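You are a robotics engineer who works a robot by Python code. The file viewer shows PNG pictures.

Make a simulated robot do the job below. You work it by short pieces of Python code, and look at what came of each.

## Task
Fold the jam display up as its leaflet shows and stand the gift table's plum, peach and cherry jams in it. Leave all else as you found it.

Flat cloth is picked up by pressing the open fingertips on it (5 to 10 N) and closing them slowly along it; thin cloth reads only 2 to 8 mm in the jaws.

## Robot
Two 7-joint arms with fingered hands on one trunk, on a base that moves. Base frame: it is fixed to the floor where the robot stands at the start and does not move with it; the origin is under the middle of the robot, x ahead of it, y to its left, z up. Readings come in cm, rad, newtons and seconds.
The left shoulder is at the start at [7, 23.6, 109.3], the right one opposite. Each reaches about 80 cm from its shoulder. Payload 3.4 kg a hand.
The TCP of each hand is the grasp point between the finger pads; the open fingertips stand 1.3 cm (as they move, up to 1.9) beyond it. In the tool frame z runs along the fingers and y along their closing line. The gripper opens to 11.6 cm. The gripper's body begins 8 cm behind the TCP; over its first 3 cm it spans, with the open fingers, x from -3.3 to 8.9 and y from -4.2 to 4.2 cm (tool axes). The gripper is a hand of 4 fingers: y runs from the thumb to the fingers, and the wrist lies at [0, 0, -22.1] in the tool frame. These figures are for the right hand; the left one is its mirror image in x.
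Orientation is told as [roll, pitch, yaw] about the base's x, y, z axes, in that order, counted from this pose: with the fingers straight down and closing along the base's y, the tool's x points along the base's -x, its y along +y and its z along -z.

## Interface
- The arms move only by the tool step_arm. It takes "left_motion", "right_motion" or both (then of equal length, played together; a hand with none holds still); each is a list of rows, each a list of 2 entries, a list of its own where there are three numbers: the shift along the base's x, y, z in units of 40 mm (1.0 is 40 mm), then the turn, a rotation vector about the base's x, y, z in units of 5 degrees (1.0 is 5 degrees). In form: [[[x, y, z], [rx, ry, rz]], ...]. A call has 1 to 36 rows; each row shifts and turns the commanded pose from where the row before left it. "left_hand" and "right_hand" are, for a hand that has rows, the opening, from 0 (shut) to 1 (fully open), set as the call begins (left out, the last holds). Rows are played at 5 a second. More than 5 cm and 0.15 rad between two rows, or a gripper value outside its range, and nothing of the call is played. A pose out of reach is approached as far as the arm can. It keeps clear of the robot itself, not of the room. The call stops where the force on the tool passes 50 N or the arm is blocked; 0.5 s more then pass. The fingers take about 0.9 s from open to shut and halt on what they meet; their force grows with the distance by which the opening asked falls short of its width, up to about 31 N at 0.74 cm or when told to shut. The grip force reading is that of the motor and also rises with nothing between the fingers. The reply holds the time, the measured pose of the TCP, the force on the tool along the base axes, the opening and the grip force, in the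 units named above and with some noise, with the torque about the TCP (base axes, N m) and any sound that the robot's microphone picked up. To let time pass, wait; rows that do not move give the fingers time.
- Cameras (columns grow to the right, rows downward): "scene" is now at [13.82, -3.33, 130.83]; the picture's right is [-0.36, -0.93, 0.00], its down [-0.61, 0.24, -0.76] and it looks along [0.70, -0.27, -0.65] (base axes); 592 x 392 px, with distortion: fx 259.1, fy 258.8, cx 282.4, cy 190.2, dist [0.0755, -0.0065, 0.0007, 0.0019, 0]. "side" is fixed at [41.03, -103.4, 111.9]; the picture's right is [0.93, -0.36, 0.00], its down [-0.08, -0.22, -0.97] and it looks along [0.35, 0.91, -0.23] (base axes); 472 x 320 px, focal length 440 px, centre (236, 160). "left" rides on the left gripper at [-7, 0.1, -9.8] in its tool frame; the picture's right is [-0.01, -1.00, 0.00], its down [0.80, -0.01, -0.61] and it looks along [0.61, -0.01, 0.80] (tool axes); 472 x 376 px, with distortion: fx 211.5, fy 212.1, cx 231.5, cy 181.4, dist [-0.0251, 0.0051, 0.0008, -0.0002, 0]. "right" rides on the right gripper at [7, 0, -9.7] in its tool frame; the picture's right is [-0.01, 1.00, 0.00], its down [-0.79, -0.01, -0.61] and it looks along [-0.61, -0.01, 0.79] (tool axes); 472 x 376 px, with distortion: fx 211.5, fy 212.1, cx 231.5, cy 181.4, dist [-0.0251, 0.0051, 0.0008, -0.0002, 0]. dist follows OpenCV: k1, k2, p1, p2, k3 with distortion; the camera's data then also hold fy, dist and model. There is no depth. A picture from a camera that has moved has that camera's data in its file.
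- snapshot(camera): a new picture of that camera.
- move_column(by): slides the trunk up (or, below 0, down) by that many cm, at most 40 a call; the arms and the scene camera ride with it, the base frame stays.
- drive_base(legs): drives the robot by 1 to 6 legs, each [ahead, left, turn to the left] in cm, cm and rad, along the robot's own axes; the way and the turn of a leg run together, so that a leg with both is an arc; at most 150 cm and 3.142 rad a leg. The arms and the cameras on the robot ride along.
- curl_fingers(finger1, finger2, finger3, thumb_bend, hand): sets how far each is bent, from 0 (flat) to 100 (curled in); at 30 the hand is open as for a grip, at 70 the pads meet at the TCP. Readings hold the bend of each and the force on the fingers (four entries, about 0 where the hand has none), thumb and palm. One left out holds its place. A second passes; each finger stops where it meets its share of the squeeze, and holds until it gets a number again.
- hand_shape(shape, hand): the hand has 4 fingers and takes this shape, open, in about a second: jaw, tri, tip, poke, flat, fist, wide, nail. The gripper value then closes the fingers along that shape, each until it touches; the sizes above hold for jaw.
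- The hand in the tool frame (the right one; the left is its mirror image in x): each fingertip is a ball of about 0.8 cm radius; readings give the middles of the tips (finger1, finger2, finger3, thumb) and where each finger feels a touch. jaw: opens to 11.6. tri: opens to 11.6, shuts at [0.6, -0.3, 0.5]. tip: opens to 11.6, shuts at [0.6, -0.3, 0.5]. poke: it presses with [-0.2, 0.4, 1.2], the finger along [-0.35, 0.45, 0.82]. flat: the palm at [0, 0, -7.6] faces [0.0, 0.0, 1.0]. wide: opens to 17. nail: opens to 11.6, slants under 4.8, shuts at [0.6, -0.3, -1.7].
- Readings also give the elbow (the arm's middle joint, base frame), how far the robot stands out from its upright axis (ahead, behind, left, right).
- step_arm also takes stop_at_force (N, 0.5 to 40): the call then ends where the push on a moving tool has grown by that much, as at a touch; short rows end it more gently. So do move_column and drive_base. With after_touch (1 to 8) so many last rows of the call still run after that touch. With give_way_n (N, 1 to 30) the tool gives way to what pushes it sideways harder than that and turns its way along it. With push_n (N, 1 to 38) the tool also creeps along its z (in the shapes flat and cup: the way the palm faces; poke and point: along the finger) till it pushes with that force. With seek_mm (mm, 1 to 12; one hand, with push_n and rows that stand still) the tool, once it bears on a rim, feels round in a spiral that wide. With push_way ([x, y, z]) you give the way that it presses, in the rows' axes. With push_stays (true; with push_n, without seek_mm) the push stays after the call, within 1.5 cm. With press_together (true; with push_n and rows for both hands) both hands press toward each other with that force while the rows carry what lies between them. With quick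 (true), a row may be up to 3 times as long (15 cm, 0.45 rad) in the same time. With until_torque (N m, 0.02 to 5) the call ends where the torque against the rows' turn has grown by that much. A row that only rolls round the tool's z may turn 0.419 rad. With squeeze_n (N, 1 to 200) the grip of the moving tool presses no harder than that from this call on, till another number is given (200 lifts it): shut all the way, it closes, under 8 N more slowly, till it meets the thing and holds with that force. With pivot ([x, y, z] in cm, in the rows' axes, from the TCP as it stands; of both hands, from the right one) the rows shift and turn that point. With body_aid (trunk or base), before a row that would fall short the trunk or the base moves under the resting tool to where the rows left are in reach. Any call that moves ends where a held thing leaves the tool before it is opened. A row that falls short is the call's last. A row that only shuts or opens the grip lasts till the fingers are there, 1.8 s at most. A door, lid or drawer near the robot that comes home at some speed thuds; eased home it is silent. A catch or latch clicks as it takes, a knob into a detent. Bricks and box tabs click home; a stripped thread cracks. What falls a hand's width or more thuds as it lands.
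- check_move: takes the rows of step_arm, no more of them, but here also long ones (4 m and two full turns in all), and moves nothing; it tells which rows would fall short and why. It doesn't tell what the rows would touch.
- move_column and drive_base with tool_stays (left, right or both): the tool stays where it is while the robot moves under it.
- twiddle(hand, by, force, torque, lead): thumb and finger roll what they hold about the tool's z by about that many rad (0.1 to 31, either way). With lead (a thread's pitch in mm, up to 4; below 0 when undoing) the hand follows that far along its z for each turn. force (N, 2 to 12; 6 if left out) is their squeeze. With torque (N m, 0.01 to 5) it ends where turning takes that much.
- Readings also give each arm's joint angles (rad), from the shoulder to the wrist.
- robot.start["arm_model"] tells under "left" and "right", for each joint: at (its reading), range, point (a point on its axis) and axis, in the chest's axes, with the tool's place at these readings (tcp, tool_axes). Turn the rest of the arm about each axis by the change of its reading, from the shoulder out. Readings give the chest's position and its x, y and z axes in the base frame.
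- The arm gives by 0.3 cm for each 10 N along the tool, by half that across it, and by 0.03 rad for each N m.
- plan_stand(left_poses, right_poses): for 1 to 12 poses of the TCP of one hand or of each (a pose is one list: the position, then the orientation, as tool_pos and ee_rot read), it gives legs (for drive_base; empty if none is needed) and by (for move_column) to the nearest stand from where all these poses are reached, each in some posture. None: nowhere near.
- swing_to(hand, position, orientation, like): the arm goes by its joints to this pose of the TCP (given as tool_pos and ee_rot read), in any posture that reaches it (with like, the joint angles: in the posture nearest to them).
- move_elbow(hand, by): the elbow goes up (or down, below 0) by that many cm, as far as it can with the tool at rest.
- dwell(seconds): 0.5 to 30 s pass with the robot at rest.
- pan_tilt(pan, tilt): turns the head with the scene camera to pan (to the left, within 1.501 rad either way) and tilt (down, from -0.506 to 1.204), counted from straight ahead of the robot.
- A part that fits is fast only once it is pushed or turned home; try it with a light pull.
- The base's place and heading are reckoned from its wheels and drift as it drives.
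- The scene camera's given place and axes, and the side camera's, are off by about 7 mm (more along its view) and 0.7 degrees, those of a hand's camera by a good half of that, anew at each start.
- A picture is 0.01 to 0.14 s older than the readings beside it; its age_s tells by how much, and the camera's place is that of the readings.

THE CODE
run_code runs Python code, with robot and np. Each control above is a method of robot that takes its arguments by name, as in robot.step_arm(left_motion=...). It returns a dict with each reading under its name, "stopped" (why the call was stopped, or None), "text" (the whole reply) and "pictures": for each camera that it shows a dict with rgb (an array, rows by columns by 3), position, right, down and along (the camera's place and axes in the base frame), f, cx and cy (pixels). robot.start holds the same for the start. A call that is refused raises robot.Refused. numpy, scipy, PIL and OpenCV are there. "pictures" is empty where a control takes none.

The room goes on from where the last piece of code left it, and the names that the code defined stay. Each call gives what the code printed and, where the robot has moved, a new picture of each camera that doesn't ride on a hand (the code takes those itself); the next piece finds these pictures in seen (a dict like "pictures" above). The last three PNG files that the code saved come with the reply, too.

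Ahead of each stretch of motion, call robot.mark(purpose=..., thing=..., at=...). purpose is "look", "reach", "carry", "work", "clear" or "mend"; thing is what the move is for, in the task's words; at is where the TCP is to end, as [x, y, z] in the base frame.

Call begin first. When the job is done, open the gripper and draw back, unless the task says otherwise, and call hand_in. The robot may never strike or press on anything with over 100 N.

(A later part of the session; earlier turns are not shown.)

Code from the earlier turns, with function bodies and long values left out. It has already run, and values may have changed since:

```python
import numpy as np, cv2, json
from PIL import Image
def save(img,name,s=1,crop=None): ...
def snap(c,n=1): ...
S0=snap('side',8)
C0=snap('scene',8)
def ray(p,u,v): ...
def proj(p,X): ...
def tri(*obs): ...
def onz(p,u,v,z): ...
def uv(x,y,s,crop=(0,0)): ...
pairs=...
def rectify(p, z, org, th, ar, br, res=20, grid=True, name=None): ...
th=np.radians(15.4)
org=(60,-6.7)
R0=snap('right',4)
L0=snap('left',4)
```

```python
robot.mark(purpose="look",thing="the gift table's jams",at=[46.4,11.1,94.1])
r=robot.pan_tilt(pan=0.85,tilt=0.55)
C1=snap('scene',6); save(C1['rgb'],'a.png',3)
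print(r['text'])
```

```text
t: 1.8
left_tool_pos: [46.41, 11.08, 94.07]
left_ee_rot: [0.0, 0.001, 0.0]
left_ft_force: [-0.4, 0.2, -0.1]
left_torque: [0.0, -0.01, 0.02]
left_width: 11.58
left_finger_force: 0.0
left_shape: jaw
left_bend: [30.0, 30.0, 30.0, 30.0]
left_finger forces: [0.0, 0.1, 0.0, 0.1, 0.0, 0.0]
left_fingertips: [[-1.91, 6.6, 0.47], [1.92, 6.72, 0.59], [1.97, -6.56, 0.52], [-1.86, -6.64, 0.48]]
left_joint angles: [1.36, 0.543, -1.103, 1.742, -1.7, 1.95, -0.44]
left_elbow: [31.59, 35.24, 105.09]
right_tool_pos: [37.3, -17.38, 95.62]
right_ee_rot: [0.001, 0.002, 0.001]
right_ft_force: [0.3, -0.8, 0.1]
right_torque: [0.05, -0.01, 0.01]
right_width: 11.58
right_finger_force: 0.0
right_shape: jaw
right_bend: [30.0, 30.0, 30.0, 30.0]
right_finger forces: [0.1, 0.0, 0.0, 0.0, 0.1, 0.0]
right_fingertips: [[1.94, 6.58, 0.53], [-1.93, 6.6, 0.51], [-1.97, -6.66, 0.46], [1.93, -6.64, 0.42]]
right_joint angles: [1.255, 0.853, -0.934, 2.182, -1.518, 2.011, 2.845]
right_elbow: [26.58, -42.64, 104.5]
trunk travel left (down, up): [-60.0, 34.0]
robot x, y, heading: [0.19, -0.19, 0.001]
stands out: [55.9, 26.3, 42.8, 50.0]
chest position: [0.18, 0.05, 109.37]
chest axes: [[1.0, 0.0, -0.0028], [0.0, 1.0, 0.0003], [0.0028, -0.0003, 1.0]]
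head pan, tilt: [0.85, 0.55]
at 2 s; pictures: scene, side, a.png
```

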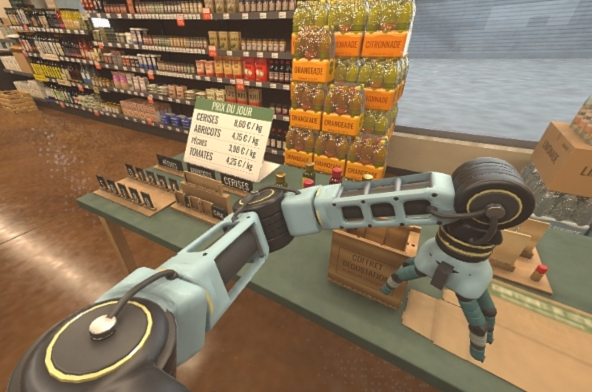

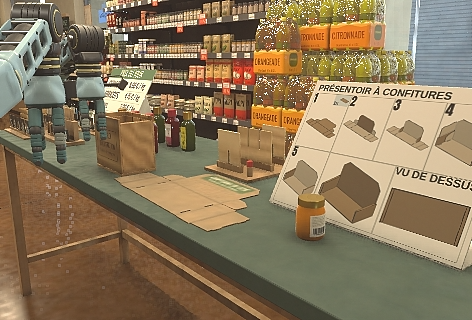

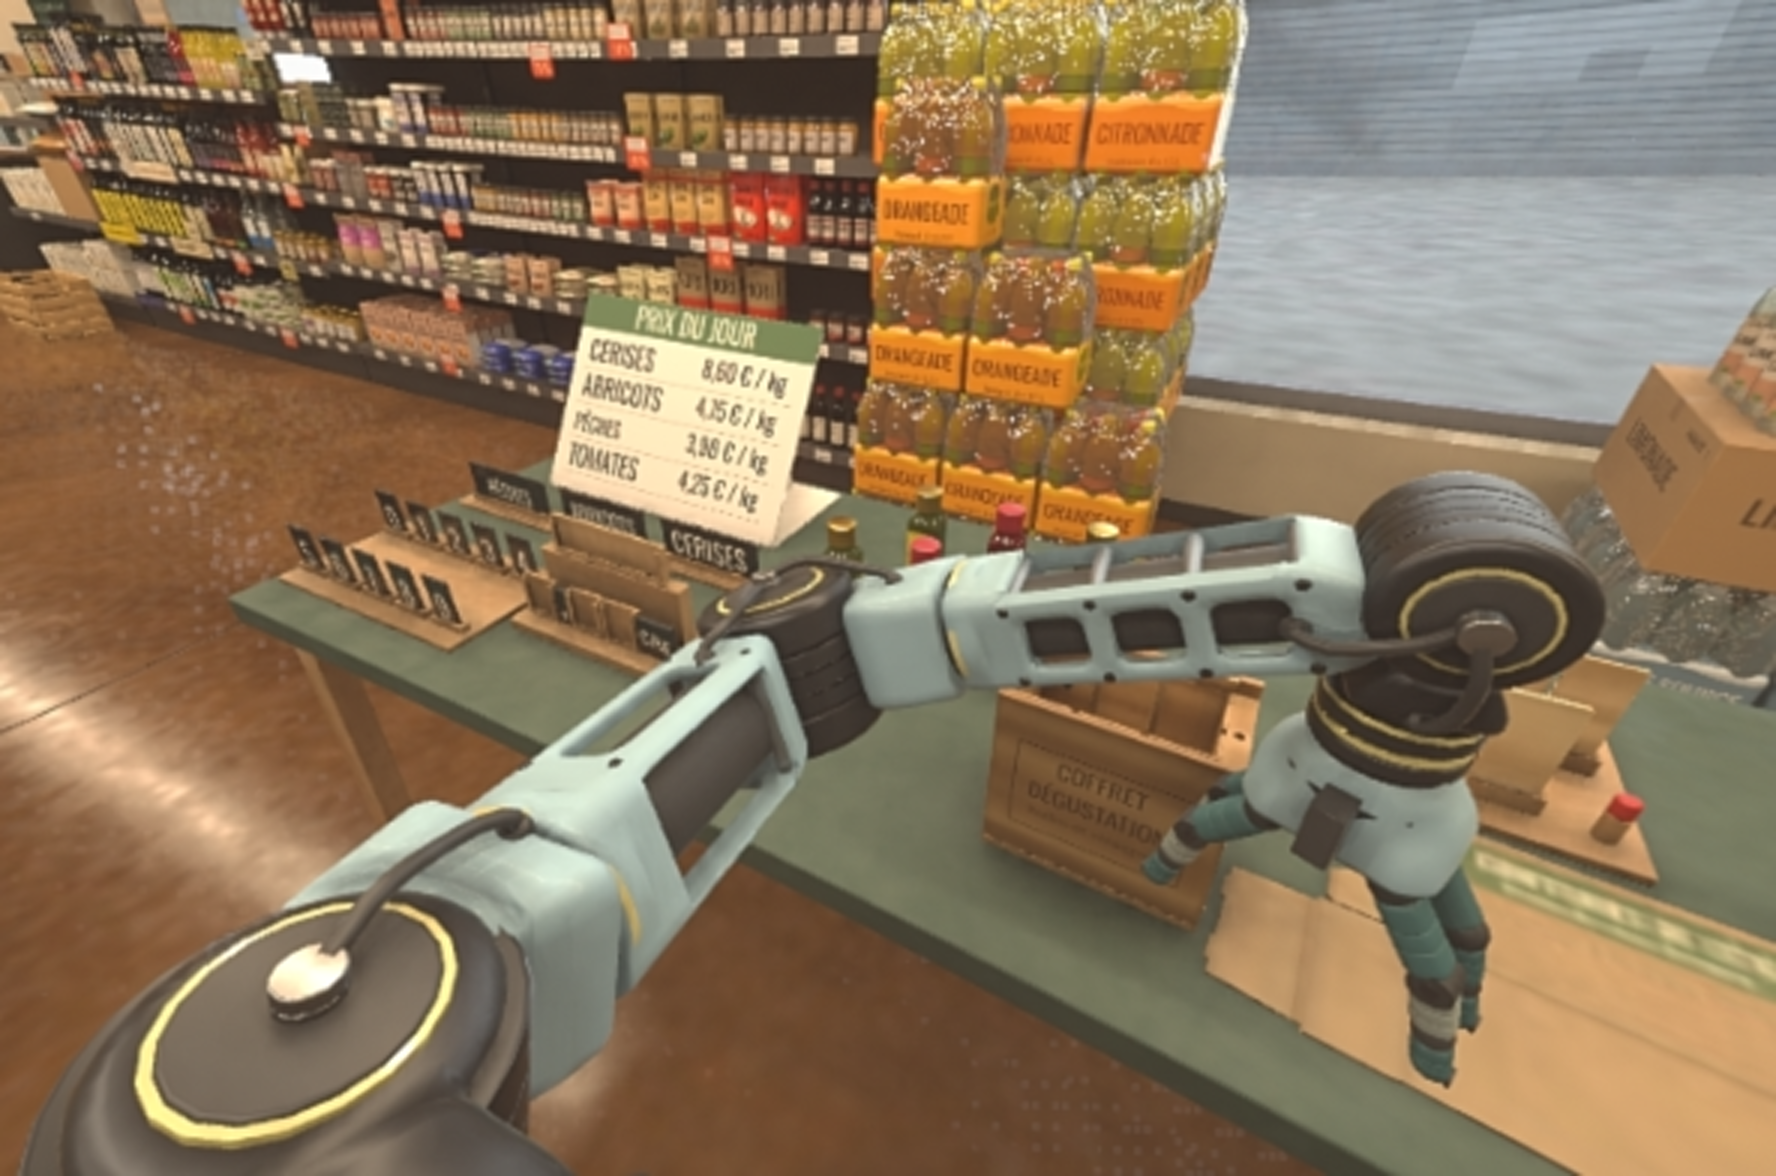

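```python
save(S0['rgb'],'a.png',12,(15,85,125,175))
save(C1['rgb'],'b.png',10,(370,250,510,375))
save(L0['rgb'],'c.png',6,(130,0,380,70))
```

```text
at 2 s; pictures: a.png, b.png, c.png
```

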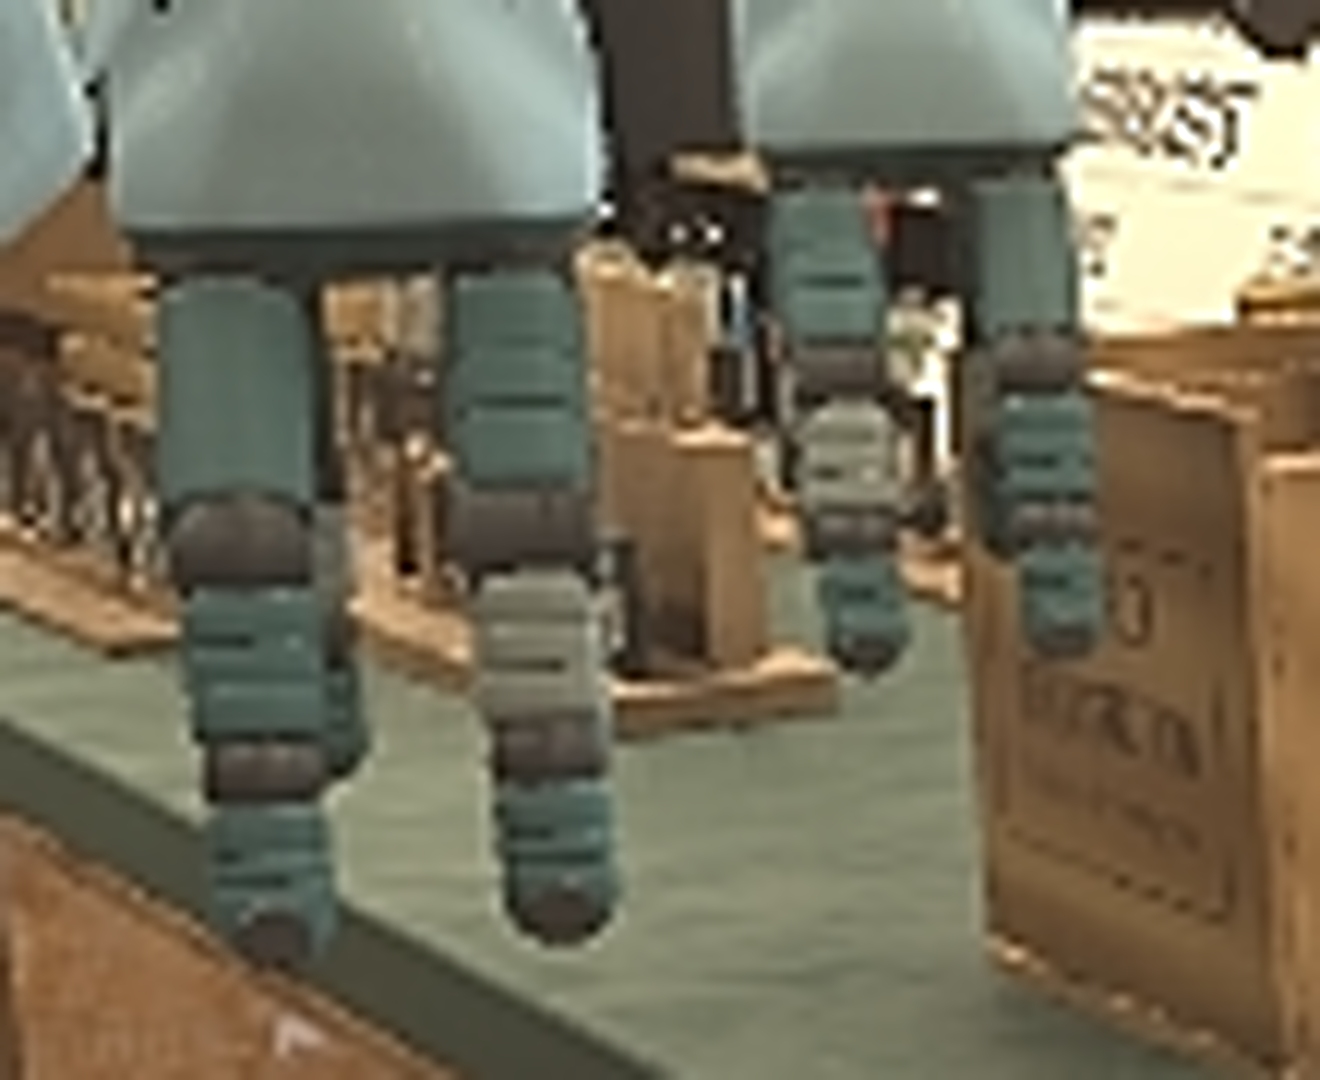

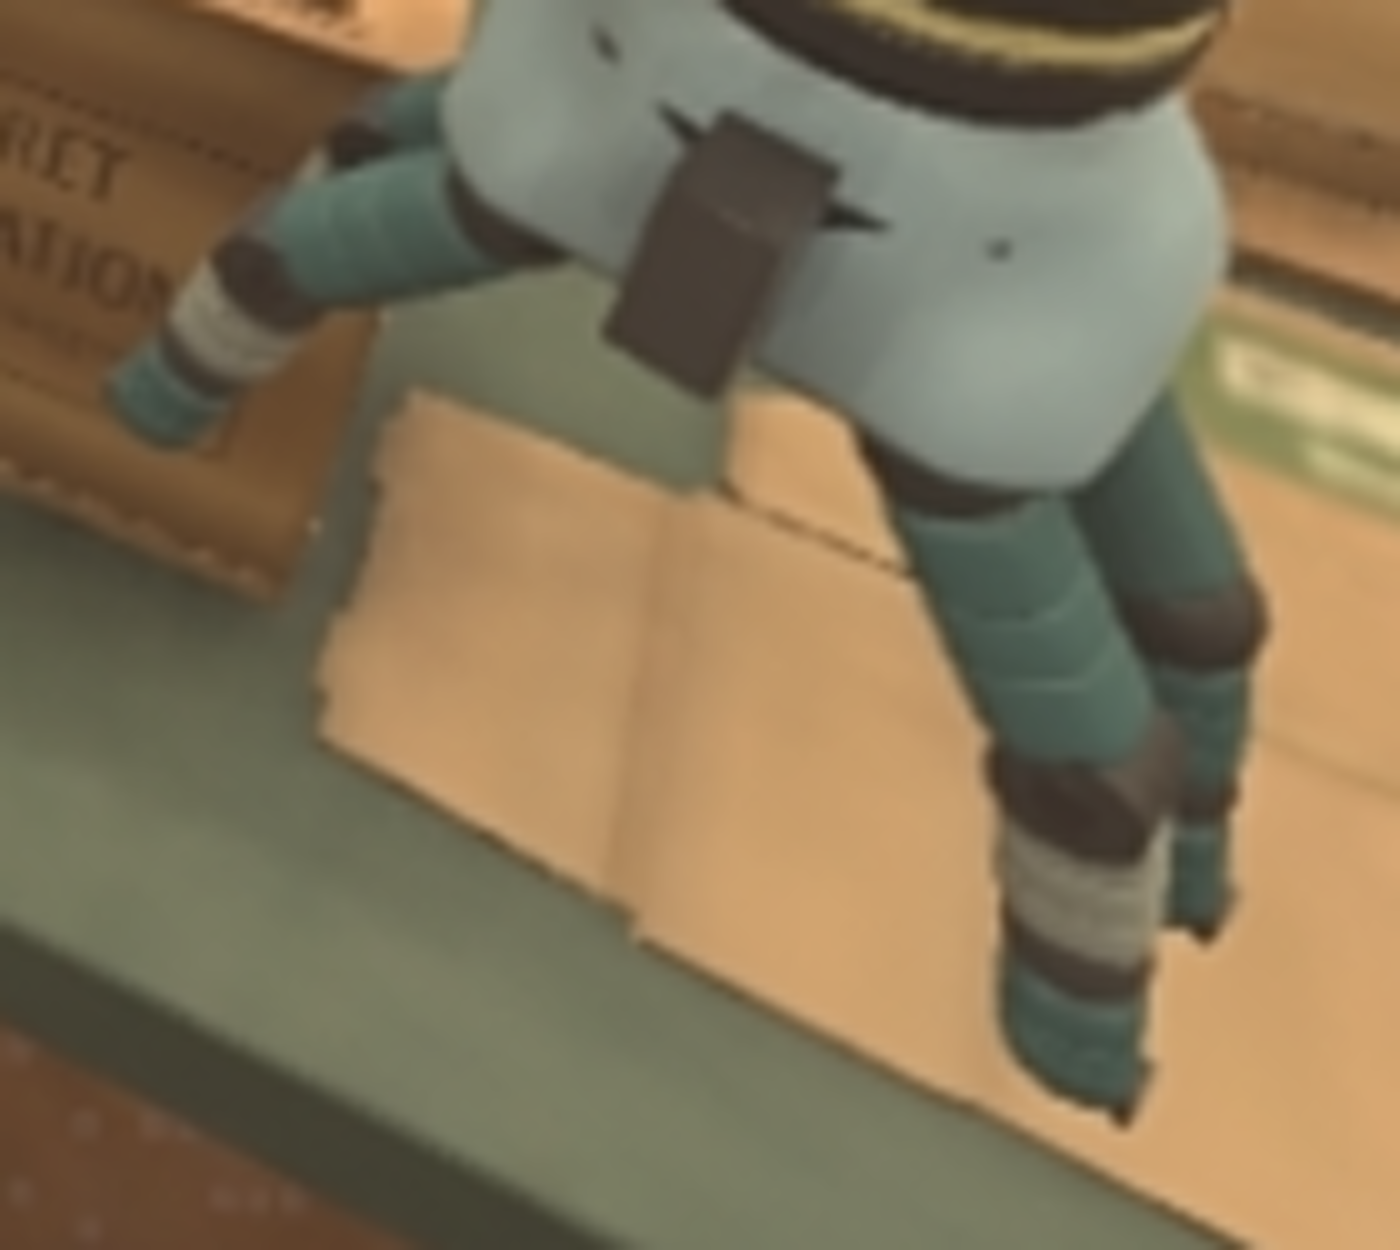

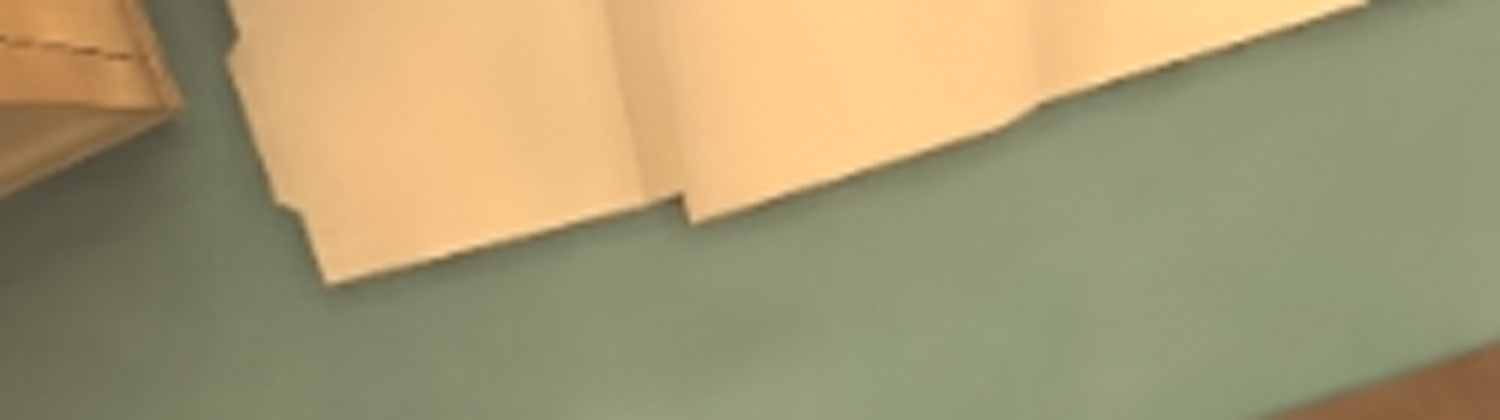

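```python
from scipy.spatial.transform import Rotation as Rot, Slerp
from scipy.optimize import least_squares
AM=robot.start['arm_model']
R0T=np.diag([-1.,1,-1])
def Rtool(rpy): return Rot.from_euler('xyz',rpy).as_matrix()@R0T
def rpy_of(R): return Rot.from_matrix(R@R0T.T).as_euler('xyz')
def fk(h,q):
    m=AM[h];R=np.eye(3);t=np.zeros(3);pts=[]
    for i in range(7):
        ax=np.array(m['axis'][i]);ax=ax/np.linalg.norm(ax);p=np.array(m['point'][i])
        pts.append(R@p+t)
        Ri=Rot.from_rotvec(ax*(q[i]-m['at'][i])).as_matrix()
        t=t+R@(p-Ri@p);R=R@Ri
    return R@np.array(m['tcp'])+t, R@np.array(m['tool_axes']).T, np.array(pts)
def ik(h,p,R,q0,w=0.02):
    rg=np.array(AM[h]['range']);q0=np.clip(q0,rg[:,0]+0.031,rg[:,1]-0.031)
    def f(q):
        pp,RR,_=fk(h,q)
        return np.r_[pp-p,20*Rot.from_matrix(RR@R.T).as_rotvec(),w*(q-q0)]
    s=least_squares(f,q0,bounds=(rg[:,0]+0.03,rg[:,1]-0.03),max_nfev=60)
    return s.x,np.linalg.norm(s.fun[:6])
def rx(d): return Rot.from_euler('x',d,degrees=True).as_matrix()
def ry(d): return Rot.from_euler('y',d,degrees=True).as_matrix()
def rz(d): return Rot.from_euler('z',d,degrees=True).as_matrix()
# key poses in blank frame (a,b,z)
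key={'L hold':('left',[2,4,82],ry(-60)@R0T),
'R scoop back':('right',[17,-7,85],rz(-20)@rx(45)@R0T),
'R scoop back180':('right',[17,-7,85],rz(-20)@rx(45)@rz(180)@R0T),
'R back top':('right',[4,-7,95],rz(-20)@rx(45)@R0T),
'R ear':('right',[8,-14,82],rx(25)@R0T),
'R hold':('right',[2,-4,81],ry(-20)@R0T),
'L horiz 0':('left',[-2,20,81],rx(90)@ry(-90)@R0T),
'L horiz 90':('left',[-2,12,88],rx(180)@ry(-90)@R0T),
'L horiz -90':('left',[-2,20,81],rx(-90)@ry(-90)@R0T),
'L horiz up':('left',[-2,12,88],ry(-90)@R0T),
'R horiz 0':('right',[-2,-20,81],rx(90)@ry(-90)@R0T),
'R horiz 90':('right',[-2,-12,88],ry(-90)@R0T),
'R horiz up':('right',[-2,-12,88],rx(180)@ry(-90)@R0T),
'R vert':('right',[2,-11,82],R0T),
'L vert180':('left',[2,11,82],rz(180)@R0T),
}
for ar,dz in [(-42,0),(-42,8),(-46,0)]:
    print('--',ar,dz)
    for k,(h,p,R) in key.items():
        pc=np.array(p,float)-np.array([ar,0,109.37+dz])
        best=None
        for j7 in ([AM[h]['at'][6],0,-2.5,2.5]):
            q0=np.array(AM[h]['at']);q0[6]=j7
            q,e=ik(h,pc,R,q0)
            if best is None or e<best[1]-0.01: best=(q,e)
            if e<0.01: break
        print(k,best[0].round(2),round(best[1],2),'elbow',(fk(h,best[0])[2][3]+[ar,0,109.37+dz]).round(0))
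```

```text
-- -42 0
L hold [ 1.61  0.26 -2.2   2.2  -2.83  1.66  0.66] 0.0 elbow [ -8.  29. 109.]
R scoop back [ 0.94  0.57 -0.88  1.4  -1.67  1.13  2.44] 0.0 elbow [-15. -37.  97.]
R scoop back180 [ 1.09  0.65 -1.12  1.4  -1.5   0.99 -0.7 ] 0.0 elbow [-14. -38. 100.]
R back top [ 0.88  0.88 -0.75  2.09 -1.64  1.22  2.9 ] 0.0 elbow [-19. -43.  99.]
R ear [ 0.97  0.77 -0.99  1.62 -1.65  1.44  2.27] 0.0 elbow [-17. -41.  99.]
R hold [ 1.11  0.48 -1.37  1.99 -2.3   1.66  2.97] 0.0 elbow [-12. -34.  99.]
L horiz 0 [-0.35  0.91 -0.79  2.23 -1.43 -1.05  1.87] 0.0 elbow [-40.  44.  91.]
L horiz 90 [-0.29  0.63 -0.87  2.38 -1.33 -1.04 -0.17] 0.0 elbow [-40.  38.  86.]
L horiz -90 [-0.81  0.1  -0.17  2.23 -2.3  -0.25 -0.88] 0.0 elbow [-53.  26.  89.]
L horiz up [-0.9  -0.25 -0.41  2.38 -2.21 -0.09 -2.97] 0.0 elbow [-54.  16.  91.]
R horiz 0 [-0.19  0.99 -0.97  2.23 -1.37 -1.16  1.9 ] 0.0 elbow [-37. -45.  93.]
R horiz 90 [-0.63  0.28 -0.58  2.39 -1.5  -0.62 -0.26] 0.0 elbow [-49. -30.  86.]
R horiz up [-0.77  0.03 -0.48  2.39 -1.63 -0.35  2.88] 0.0 elbow [-53. -23.  88.]
R vert [ 1.13  0.61 -1.22  1.83 -1.9   1.74  2.7 ] 0.0 elbow [-13. -37. 100.]
L vert180 [ 0.83  0.46 -0.87  1.83 -2.17  1.98  2.58] 0.0 elbow [-15.  34.  94.]
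-- -42 8
L hold [ 1.58  0.03 -2.45  2.   -2.83  1.56  0.94] 0.0 elbow [ -8.  23. 115.]
R scoop back [ 0.85  0.53 -0.94  1.27 -1.64  0.99  2.29] 0.0 elbow [-16. -35. 102.]
R scoop back180 [ 1.02  0.61 -1.24  1.27 -1.43  0.84 -0.86] 0.0 elbow [-14. -37. 106.]
R back top [ 0.7   0.89 -0.8   2.06 -1.76  1.07  2.8 ] 0.0 elbow [-22. -44. 104.]
R ear [ 0.86  0.73 -1.05  1.51 -1.72  1.29  2.17] 0.0 elbow [-18. -40. 104.]
R hold [ 0.99  0.47 -1.48  1.87 -2.45  1.5   2.97] 0.0 elbow [-14. -33. 104.]
L horiz 0 [-0.21  0.82 -0.97  1.9  -1.56 -1.1   2.1 ] 0.0 elbow [-38.  42.  97.]
L horiz 90 [ 0.01  0.73 -1.21  2.11 -1.36 -1.26  0.16] 0.0 elbow [-34.  40.  95.]
L horiz -90 [-0.69  0.17 -0.22  1.9  -2.49 -0.46 -0.62] 0.0 elbow [-50.  28.  95.]
L horiz up [-0.76 -0.05 -0.37  2.11 -2.36 -0.34 -2.61] 0.0 elbow [-52.  21.  96.]
R horiz 0 [-0.24  0.8  -0.93  1.9  -1.58 -1.07  2.1 ] 0.0 elbow [-39. -42.  97.]
R horiz 90 [-0.43  0.48 -0.74  2.11 -1.62 -0.86  0.12] 0.0 elbow [-44. -35.  94.]
R horiz up [-0.75 -0.01 -0.39  2.11 -2.27 -0.36 -2.69] 0.0 elbow [-52. -22.  95.]
R vert [ 1.01  0.6  -1.31  1.75 -2.03  1.58  2.66] 0.0 elbow [-14. -37. 105.]
L vert180 [ 0.54  0.32 -0.71  1.75 -2.52  1.93  2.36] 0.0 elbow [-20.  31.  96.]
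-- -46 0
L hold [ 1.62  0.3  -2.18  2.1  -2.83  1.53  0.6 ] 0.0 elbow [-12.  29. 109.]
R scoop back [ 1.03  0.45 -0.89  1.14 -1.63  1.15  2.31] 0.0 elbow [-16. -33.  98.]
R scoop back180 [ 1.31  0.56 -1.42  1.14 -1.2   0.91 -0.87] 0.0 elbow [-15. -36. 104.]
R back top [ 0.94  0.79 -0.77  1.91 -1.64  1.25  2.81] 0.0 elbow [-21. -42.  99.]
R ear [ 1.06  0.66 -1.04  1.4  -1.64  1.44  2.18] 0.0 elbow [-18. -38. 100.]
R hold [ 1.16  0.44 -1.37  1.83 -2.27  1.59  2.88] 0.0 elbow [-15. -33. 100.]
L horiz 0 [-0.39  0.73 -0.58  2.16 -1.41 -0.82  1.79] 0.0 elbow [-45.  41.  89.]
L horiz 90 [-0.08  0.65 -0.91  2.31 -1.17 -1.09 -0.17] 0.0 elbow [-39.  38.  86.]
L horiz -90 [-0.67  0.01 -0.13  2.16 -2.23 -0.13 -0.97] 0.0 elbow [-54.  24.  86.]
L horiz up [-0.76 -0.37 -0.33  2.31 -2.83  0.04 -2.37] 0.21 elbow [-55.  13.  89.]
R horiz 0 [-0.07  0.95 -0.96  2.16 -1.27 -1.09  1.87] 0.0 elbow [-39. -45.  92.]
R horiz 90 [-0.61 -0.   -0.44  2.31 -1.34 -0.37 -0.51] 0.0 elbow [-53. -22.  85.]
R horiz up [-0.6   0.02 -0.45  2.31 -1.34 -0.39  2.65] 0.0 elbow [-52. -23.  85.]
R vert [ 1.17  0.54 -1.23  1.65 -1.9   1.71  2.59] 0.0 elbow [-16. -35. 101.]
L vert180 [ 0.86  0.37 -0.82  1.65 -2.25  1.98  2.45] 0.0 elbow [-18.  32.  94.]
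at 2 s; pictures: none, as the robot has not moved
```

```python
def leg_to(x,y,h,cur):
    x0,y0,h0=cur
    d=np.array([[np.cos(h0),np.sin(h0)],[-np.sin(h0),np.cos(h0)]])@np.array([x-x0,y-y0]);t=h-h0
    if abs(t)<1e-6: return [float(d[0]),float(d[1]),0.]
    M=np.array([[np.sin(t)/t,-(1-np.cos(t))/t],[(1-np.cos(t))/t,np.sin(t)/t]])
    u=np.linalg.solve(M,d);return [float(u[0]),float(u[1]),float(t)]
def brief(r,hs=('left','right')):
    print('t',r['t'],'stopped',r['stopped'],'base',r['robot x, y, heading'],'chest',r['chest position'])
    for h in hs:
        print(h,r[h+'_tool_pos'],r[h+'_ee_rot'],'F',r[h+'_ft_force'],'T',r[h+'_torque'],'w',r[h+'_width'],'ff',r[h+'_finger forces'],'q',r[h+'_joint angles'])
    known=set(robot.start.keys())
    for k in r:
        if k not in known: print('  ',k,':',r[k])
robot.mark(purpose="reach",thing="jam display",at=[58.3,4.3,102])
r=robot.move_column(by=8)
r=robot.drive_base(legs=[leg_to(16.7,-19.1,np.radians(16),r['robot x, y, heading'])])
brief(r)
r=robot.pan_tilt(pan=-0.45,tilt=0.80)
C2=snap('scene',6); save(C2['rgb'],'a.png',3)
L1=snap('left',4);R1=snap('right',4)
save(L1['rgb'],'b.png',2.5);save(R1['rgb'],'c.png',2.5)
```

```text
t 5.4 stopped None base [16.64, -18.9, 0.278] chest [16.67, -18.9, 117.31]
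left [57.78, 4.71, 102.07] [-0.002, -0.001, 0.279] F [0.8, 0.7, -0.7] T [-0.02, 0.01, 0.01] w 11.58 ff [0.0, 0.1, 0.0, 0.1, 0.0, 0.0] q [1.361, 0.545, -1.103, 1.745, -1.696, 1.95, -0.438]
right [56.91, -25.34, 103.71] [-0.002, 0.001, 0.281] F [-0.2, 0.1, 0.1] T [0.02, 0.0, 0.02] w 11.58 ff [0.0, 0.0, 0.0, 0.0, 0.0, 0.0] q [1.257, 0.852, -0.934, 2.185, -1.515, 2.011, 2.847]
at 7 s; pictures: scene, side, a.png, b.png, c.png
```

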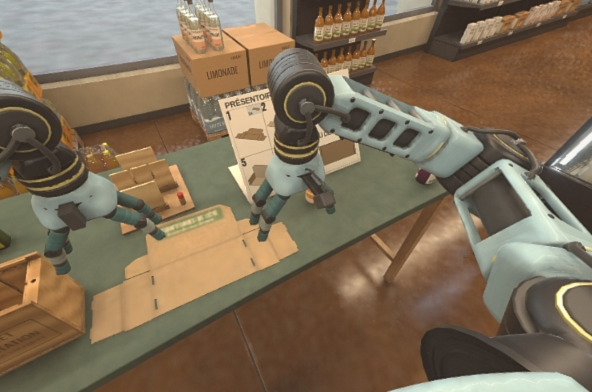

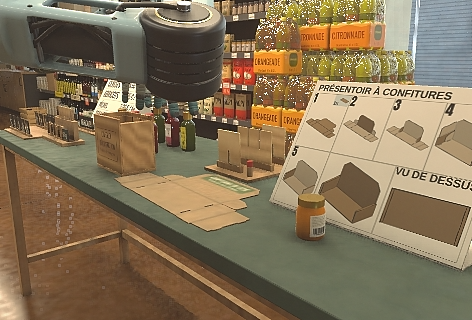

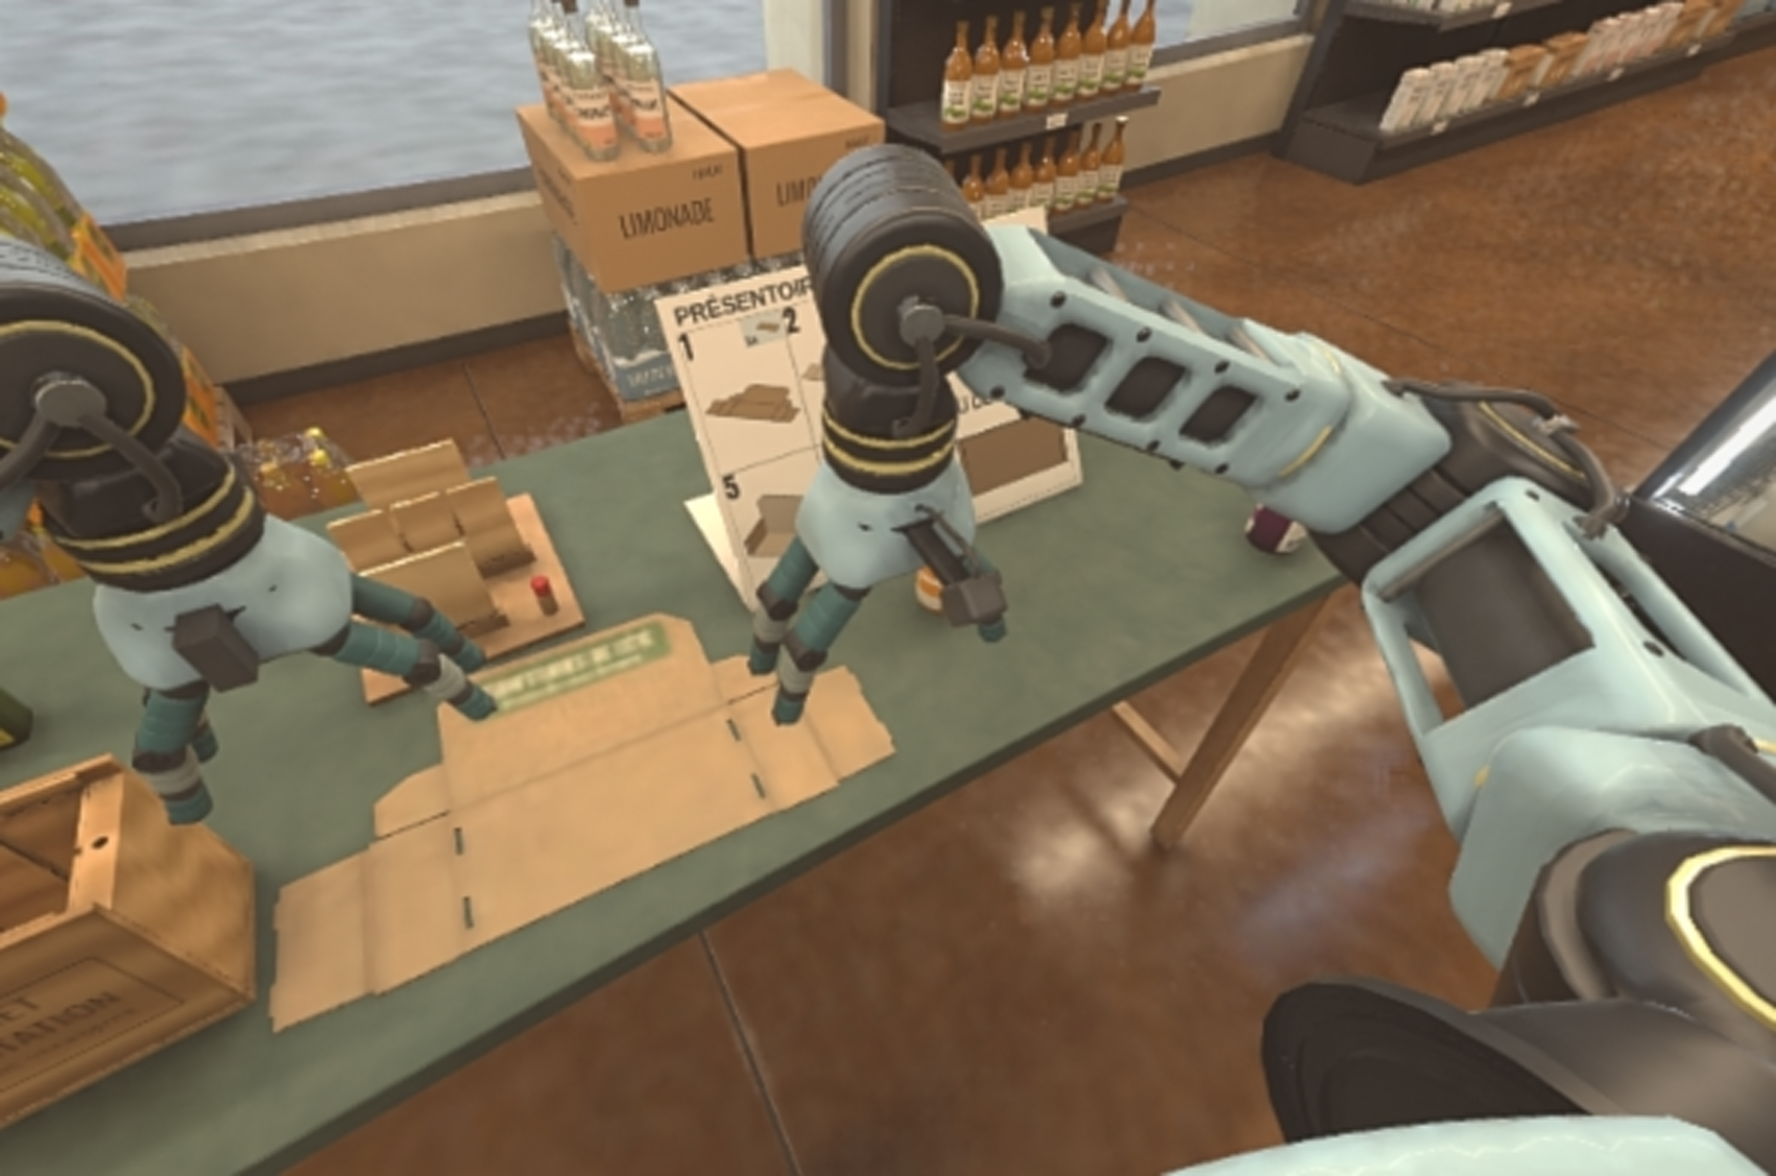

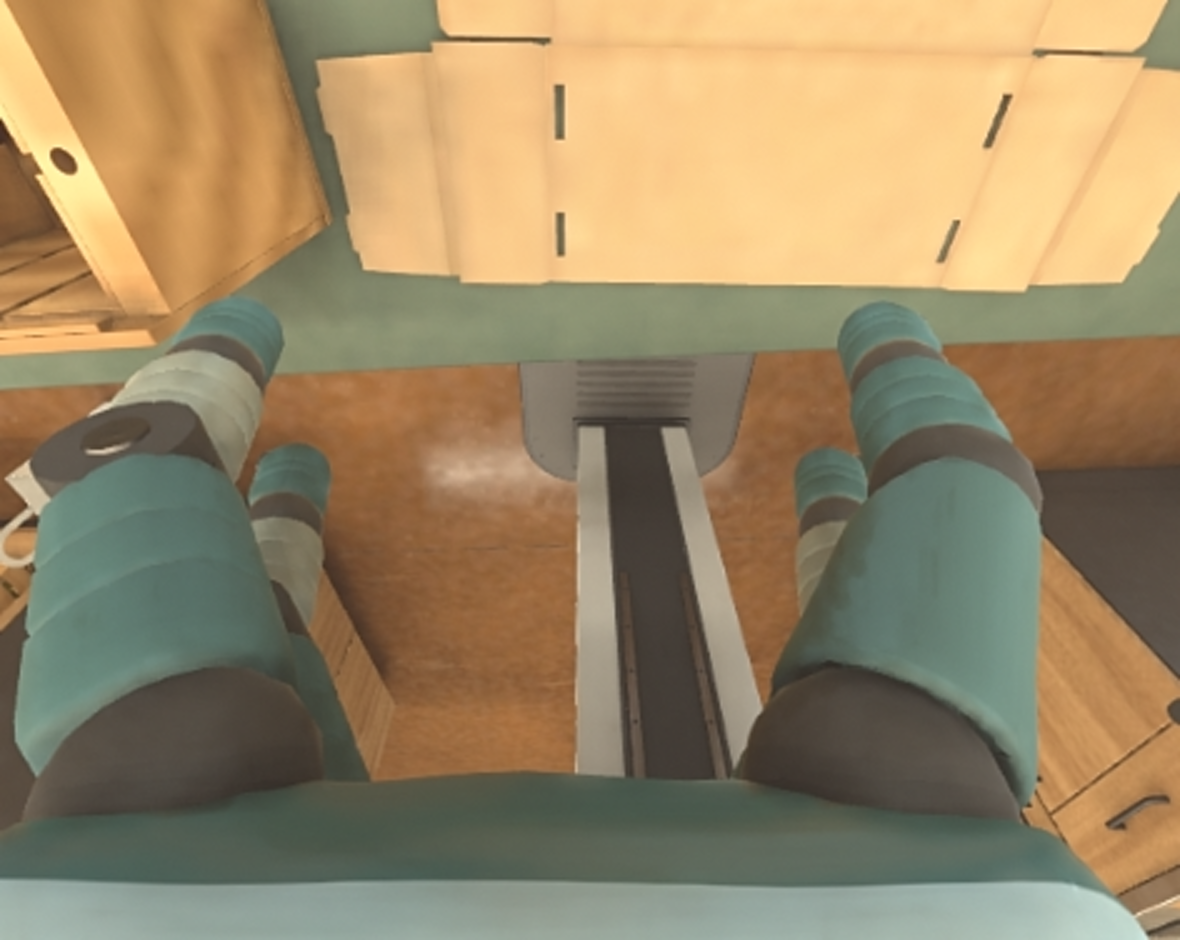

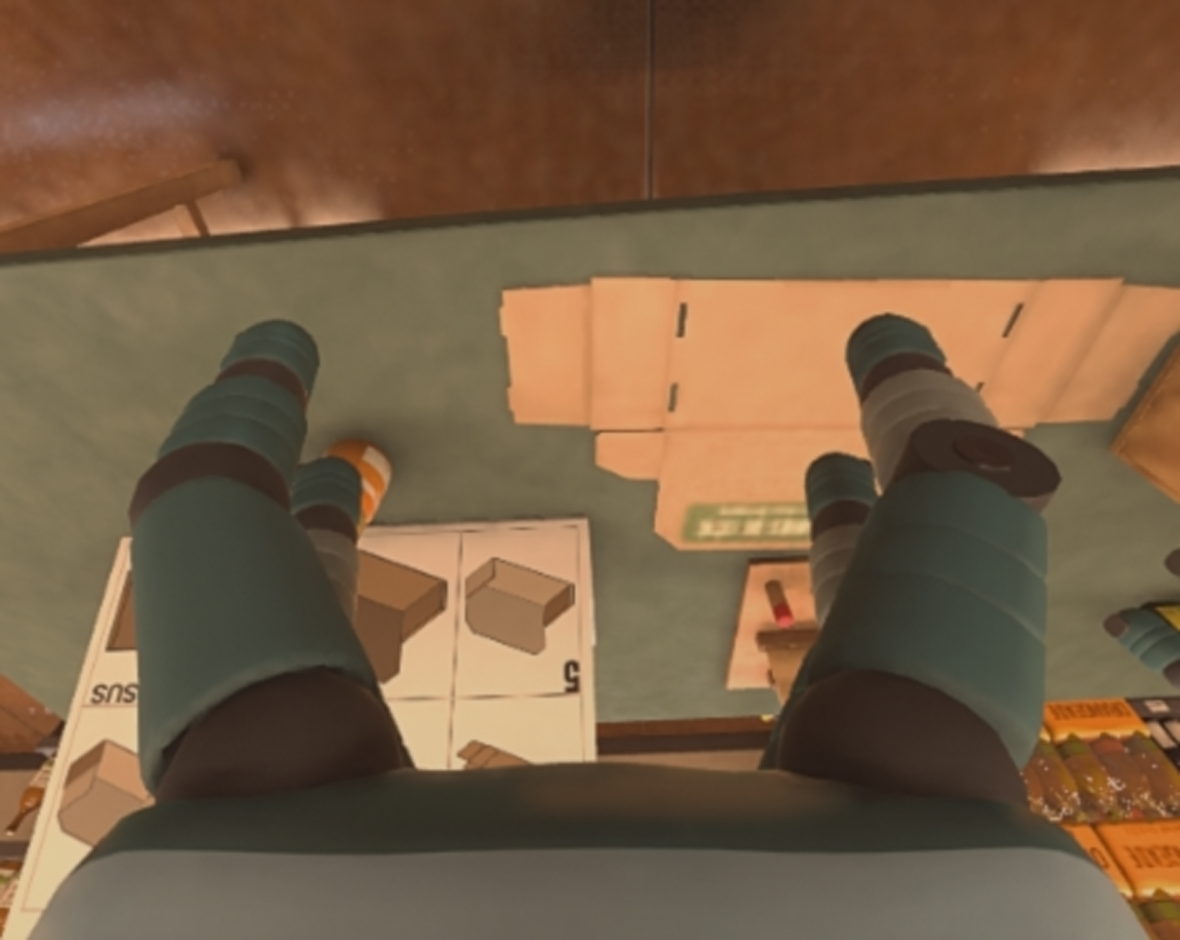

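```python
pts={'slotL near':((560,234),(1013,319),(468,912)),'slotR near':((949,241),(682,319),(758,786)),'slotR far':((997,121),(673,397),(734,730)),
'outerR front corner':((1027,291),(591,278),(838,786)),'innerR front corner':((1124,281),(503,290),(894,749)),'outerL front':((460,282),(1122,278),(380,995)),
'outerR back':((1144,59),(590,429),(790,668))}
for k,(a,b,c) in pts.items():
    X,e=tri((L1,*uv(*a,2.5)),(R1,*uv(*b,2.5)))
    X3,e3=tri((L1,*uv(*a,2.5)),(R1,*uv(*b,2.5)),(C2,*uv(*c,3)))
    print(k,X.round(2),e,X3.round(2),e3)
th=np.radians(16); org=(60,-6.7)
rectify(L1,79.75,org,th,(-12,26),(-28,28),25,name='a.png')
rectify(R1,79.75,org,th,(-12,26),(-28,28),25,name='b.png')
rectify(C2,79.75,org,th,(-12,26),(-28,28),25,name='c.png');
```

```text
slotL near [56.14  5.01 79.58] [0.04, 0.04] [56.34  4.55 79.93] [0.47, 0.33, 0.68]
slotR near [ 62.37 -16.93  79.86] [0.14, 0.14] [ 62.46 -17.04  79.98] [0.11, 0.29, 0.31]
slotR far [ 68.2  -15.25  79.83] [0.13, 0.13] [ 68.26 -15.4   79.85] [0.1, 0.27, 0.3]
outerR front corner [ 61.33 -23.58  79.99] [0.14, 0.14] [ 61.38 -23.6   80.09] [0.08, 0.22, 0.16]
innerR front corner [ 63.61 -28.84  80.03] [0.18, 0.18] [ 63.7  -28.79  80.24] [0.07, 0.33, 0.29]
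outerL front [51.7  10.16 79.42] [0.07, 0.07] [52.    9.45 79.89] [0.69, 0.28, 0.86]
outerR back [ 72.56 -20.34  79.83] [0.1, 0.1] [ 72.84 -20.62  80.21] [0.46, 0.61, 1.04]
at 7 s; pictures: a.png, b.png, c.png
```

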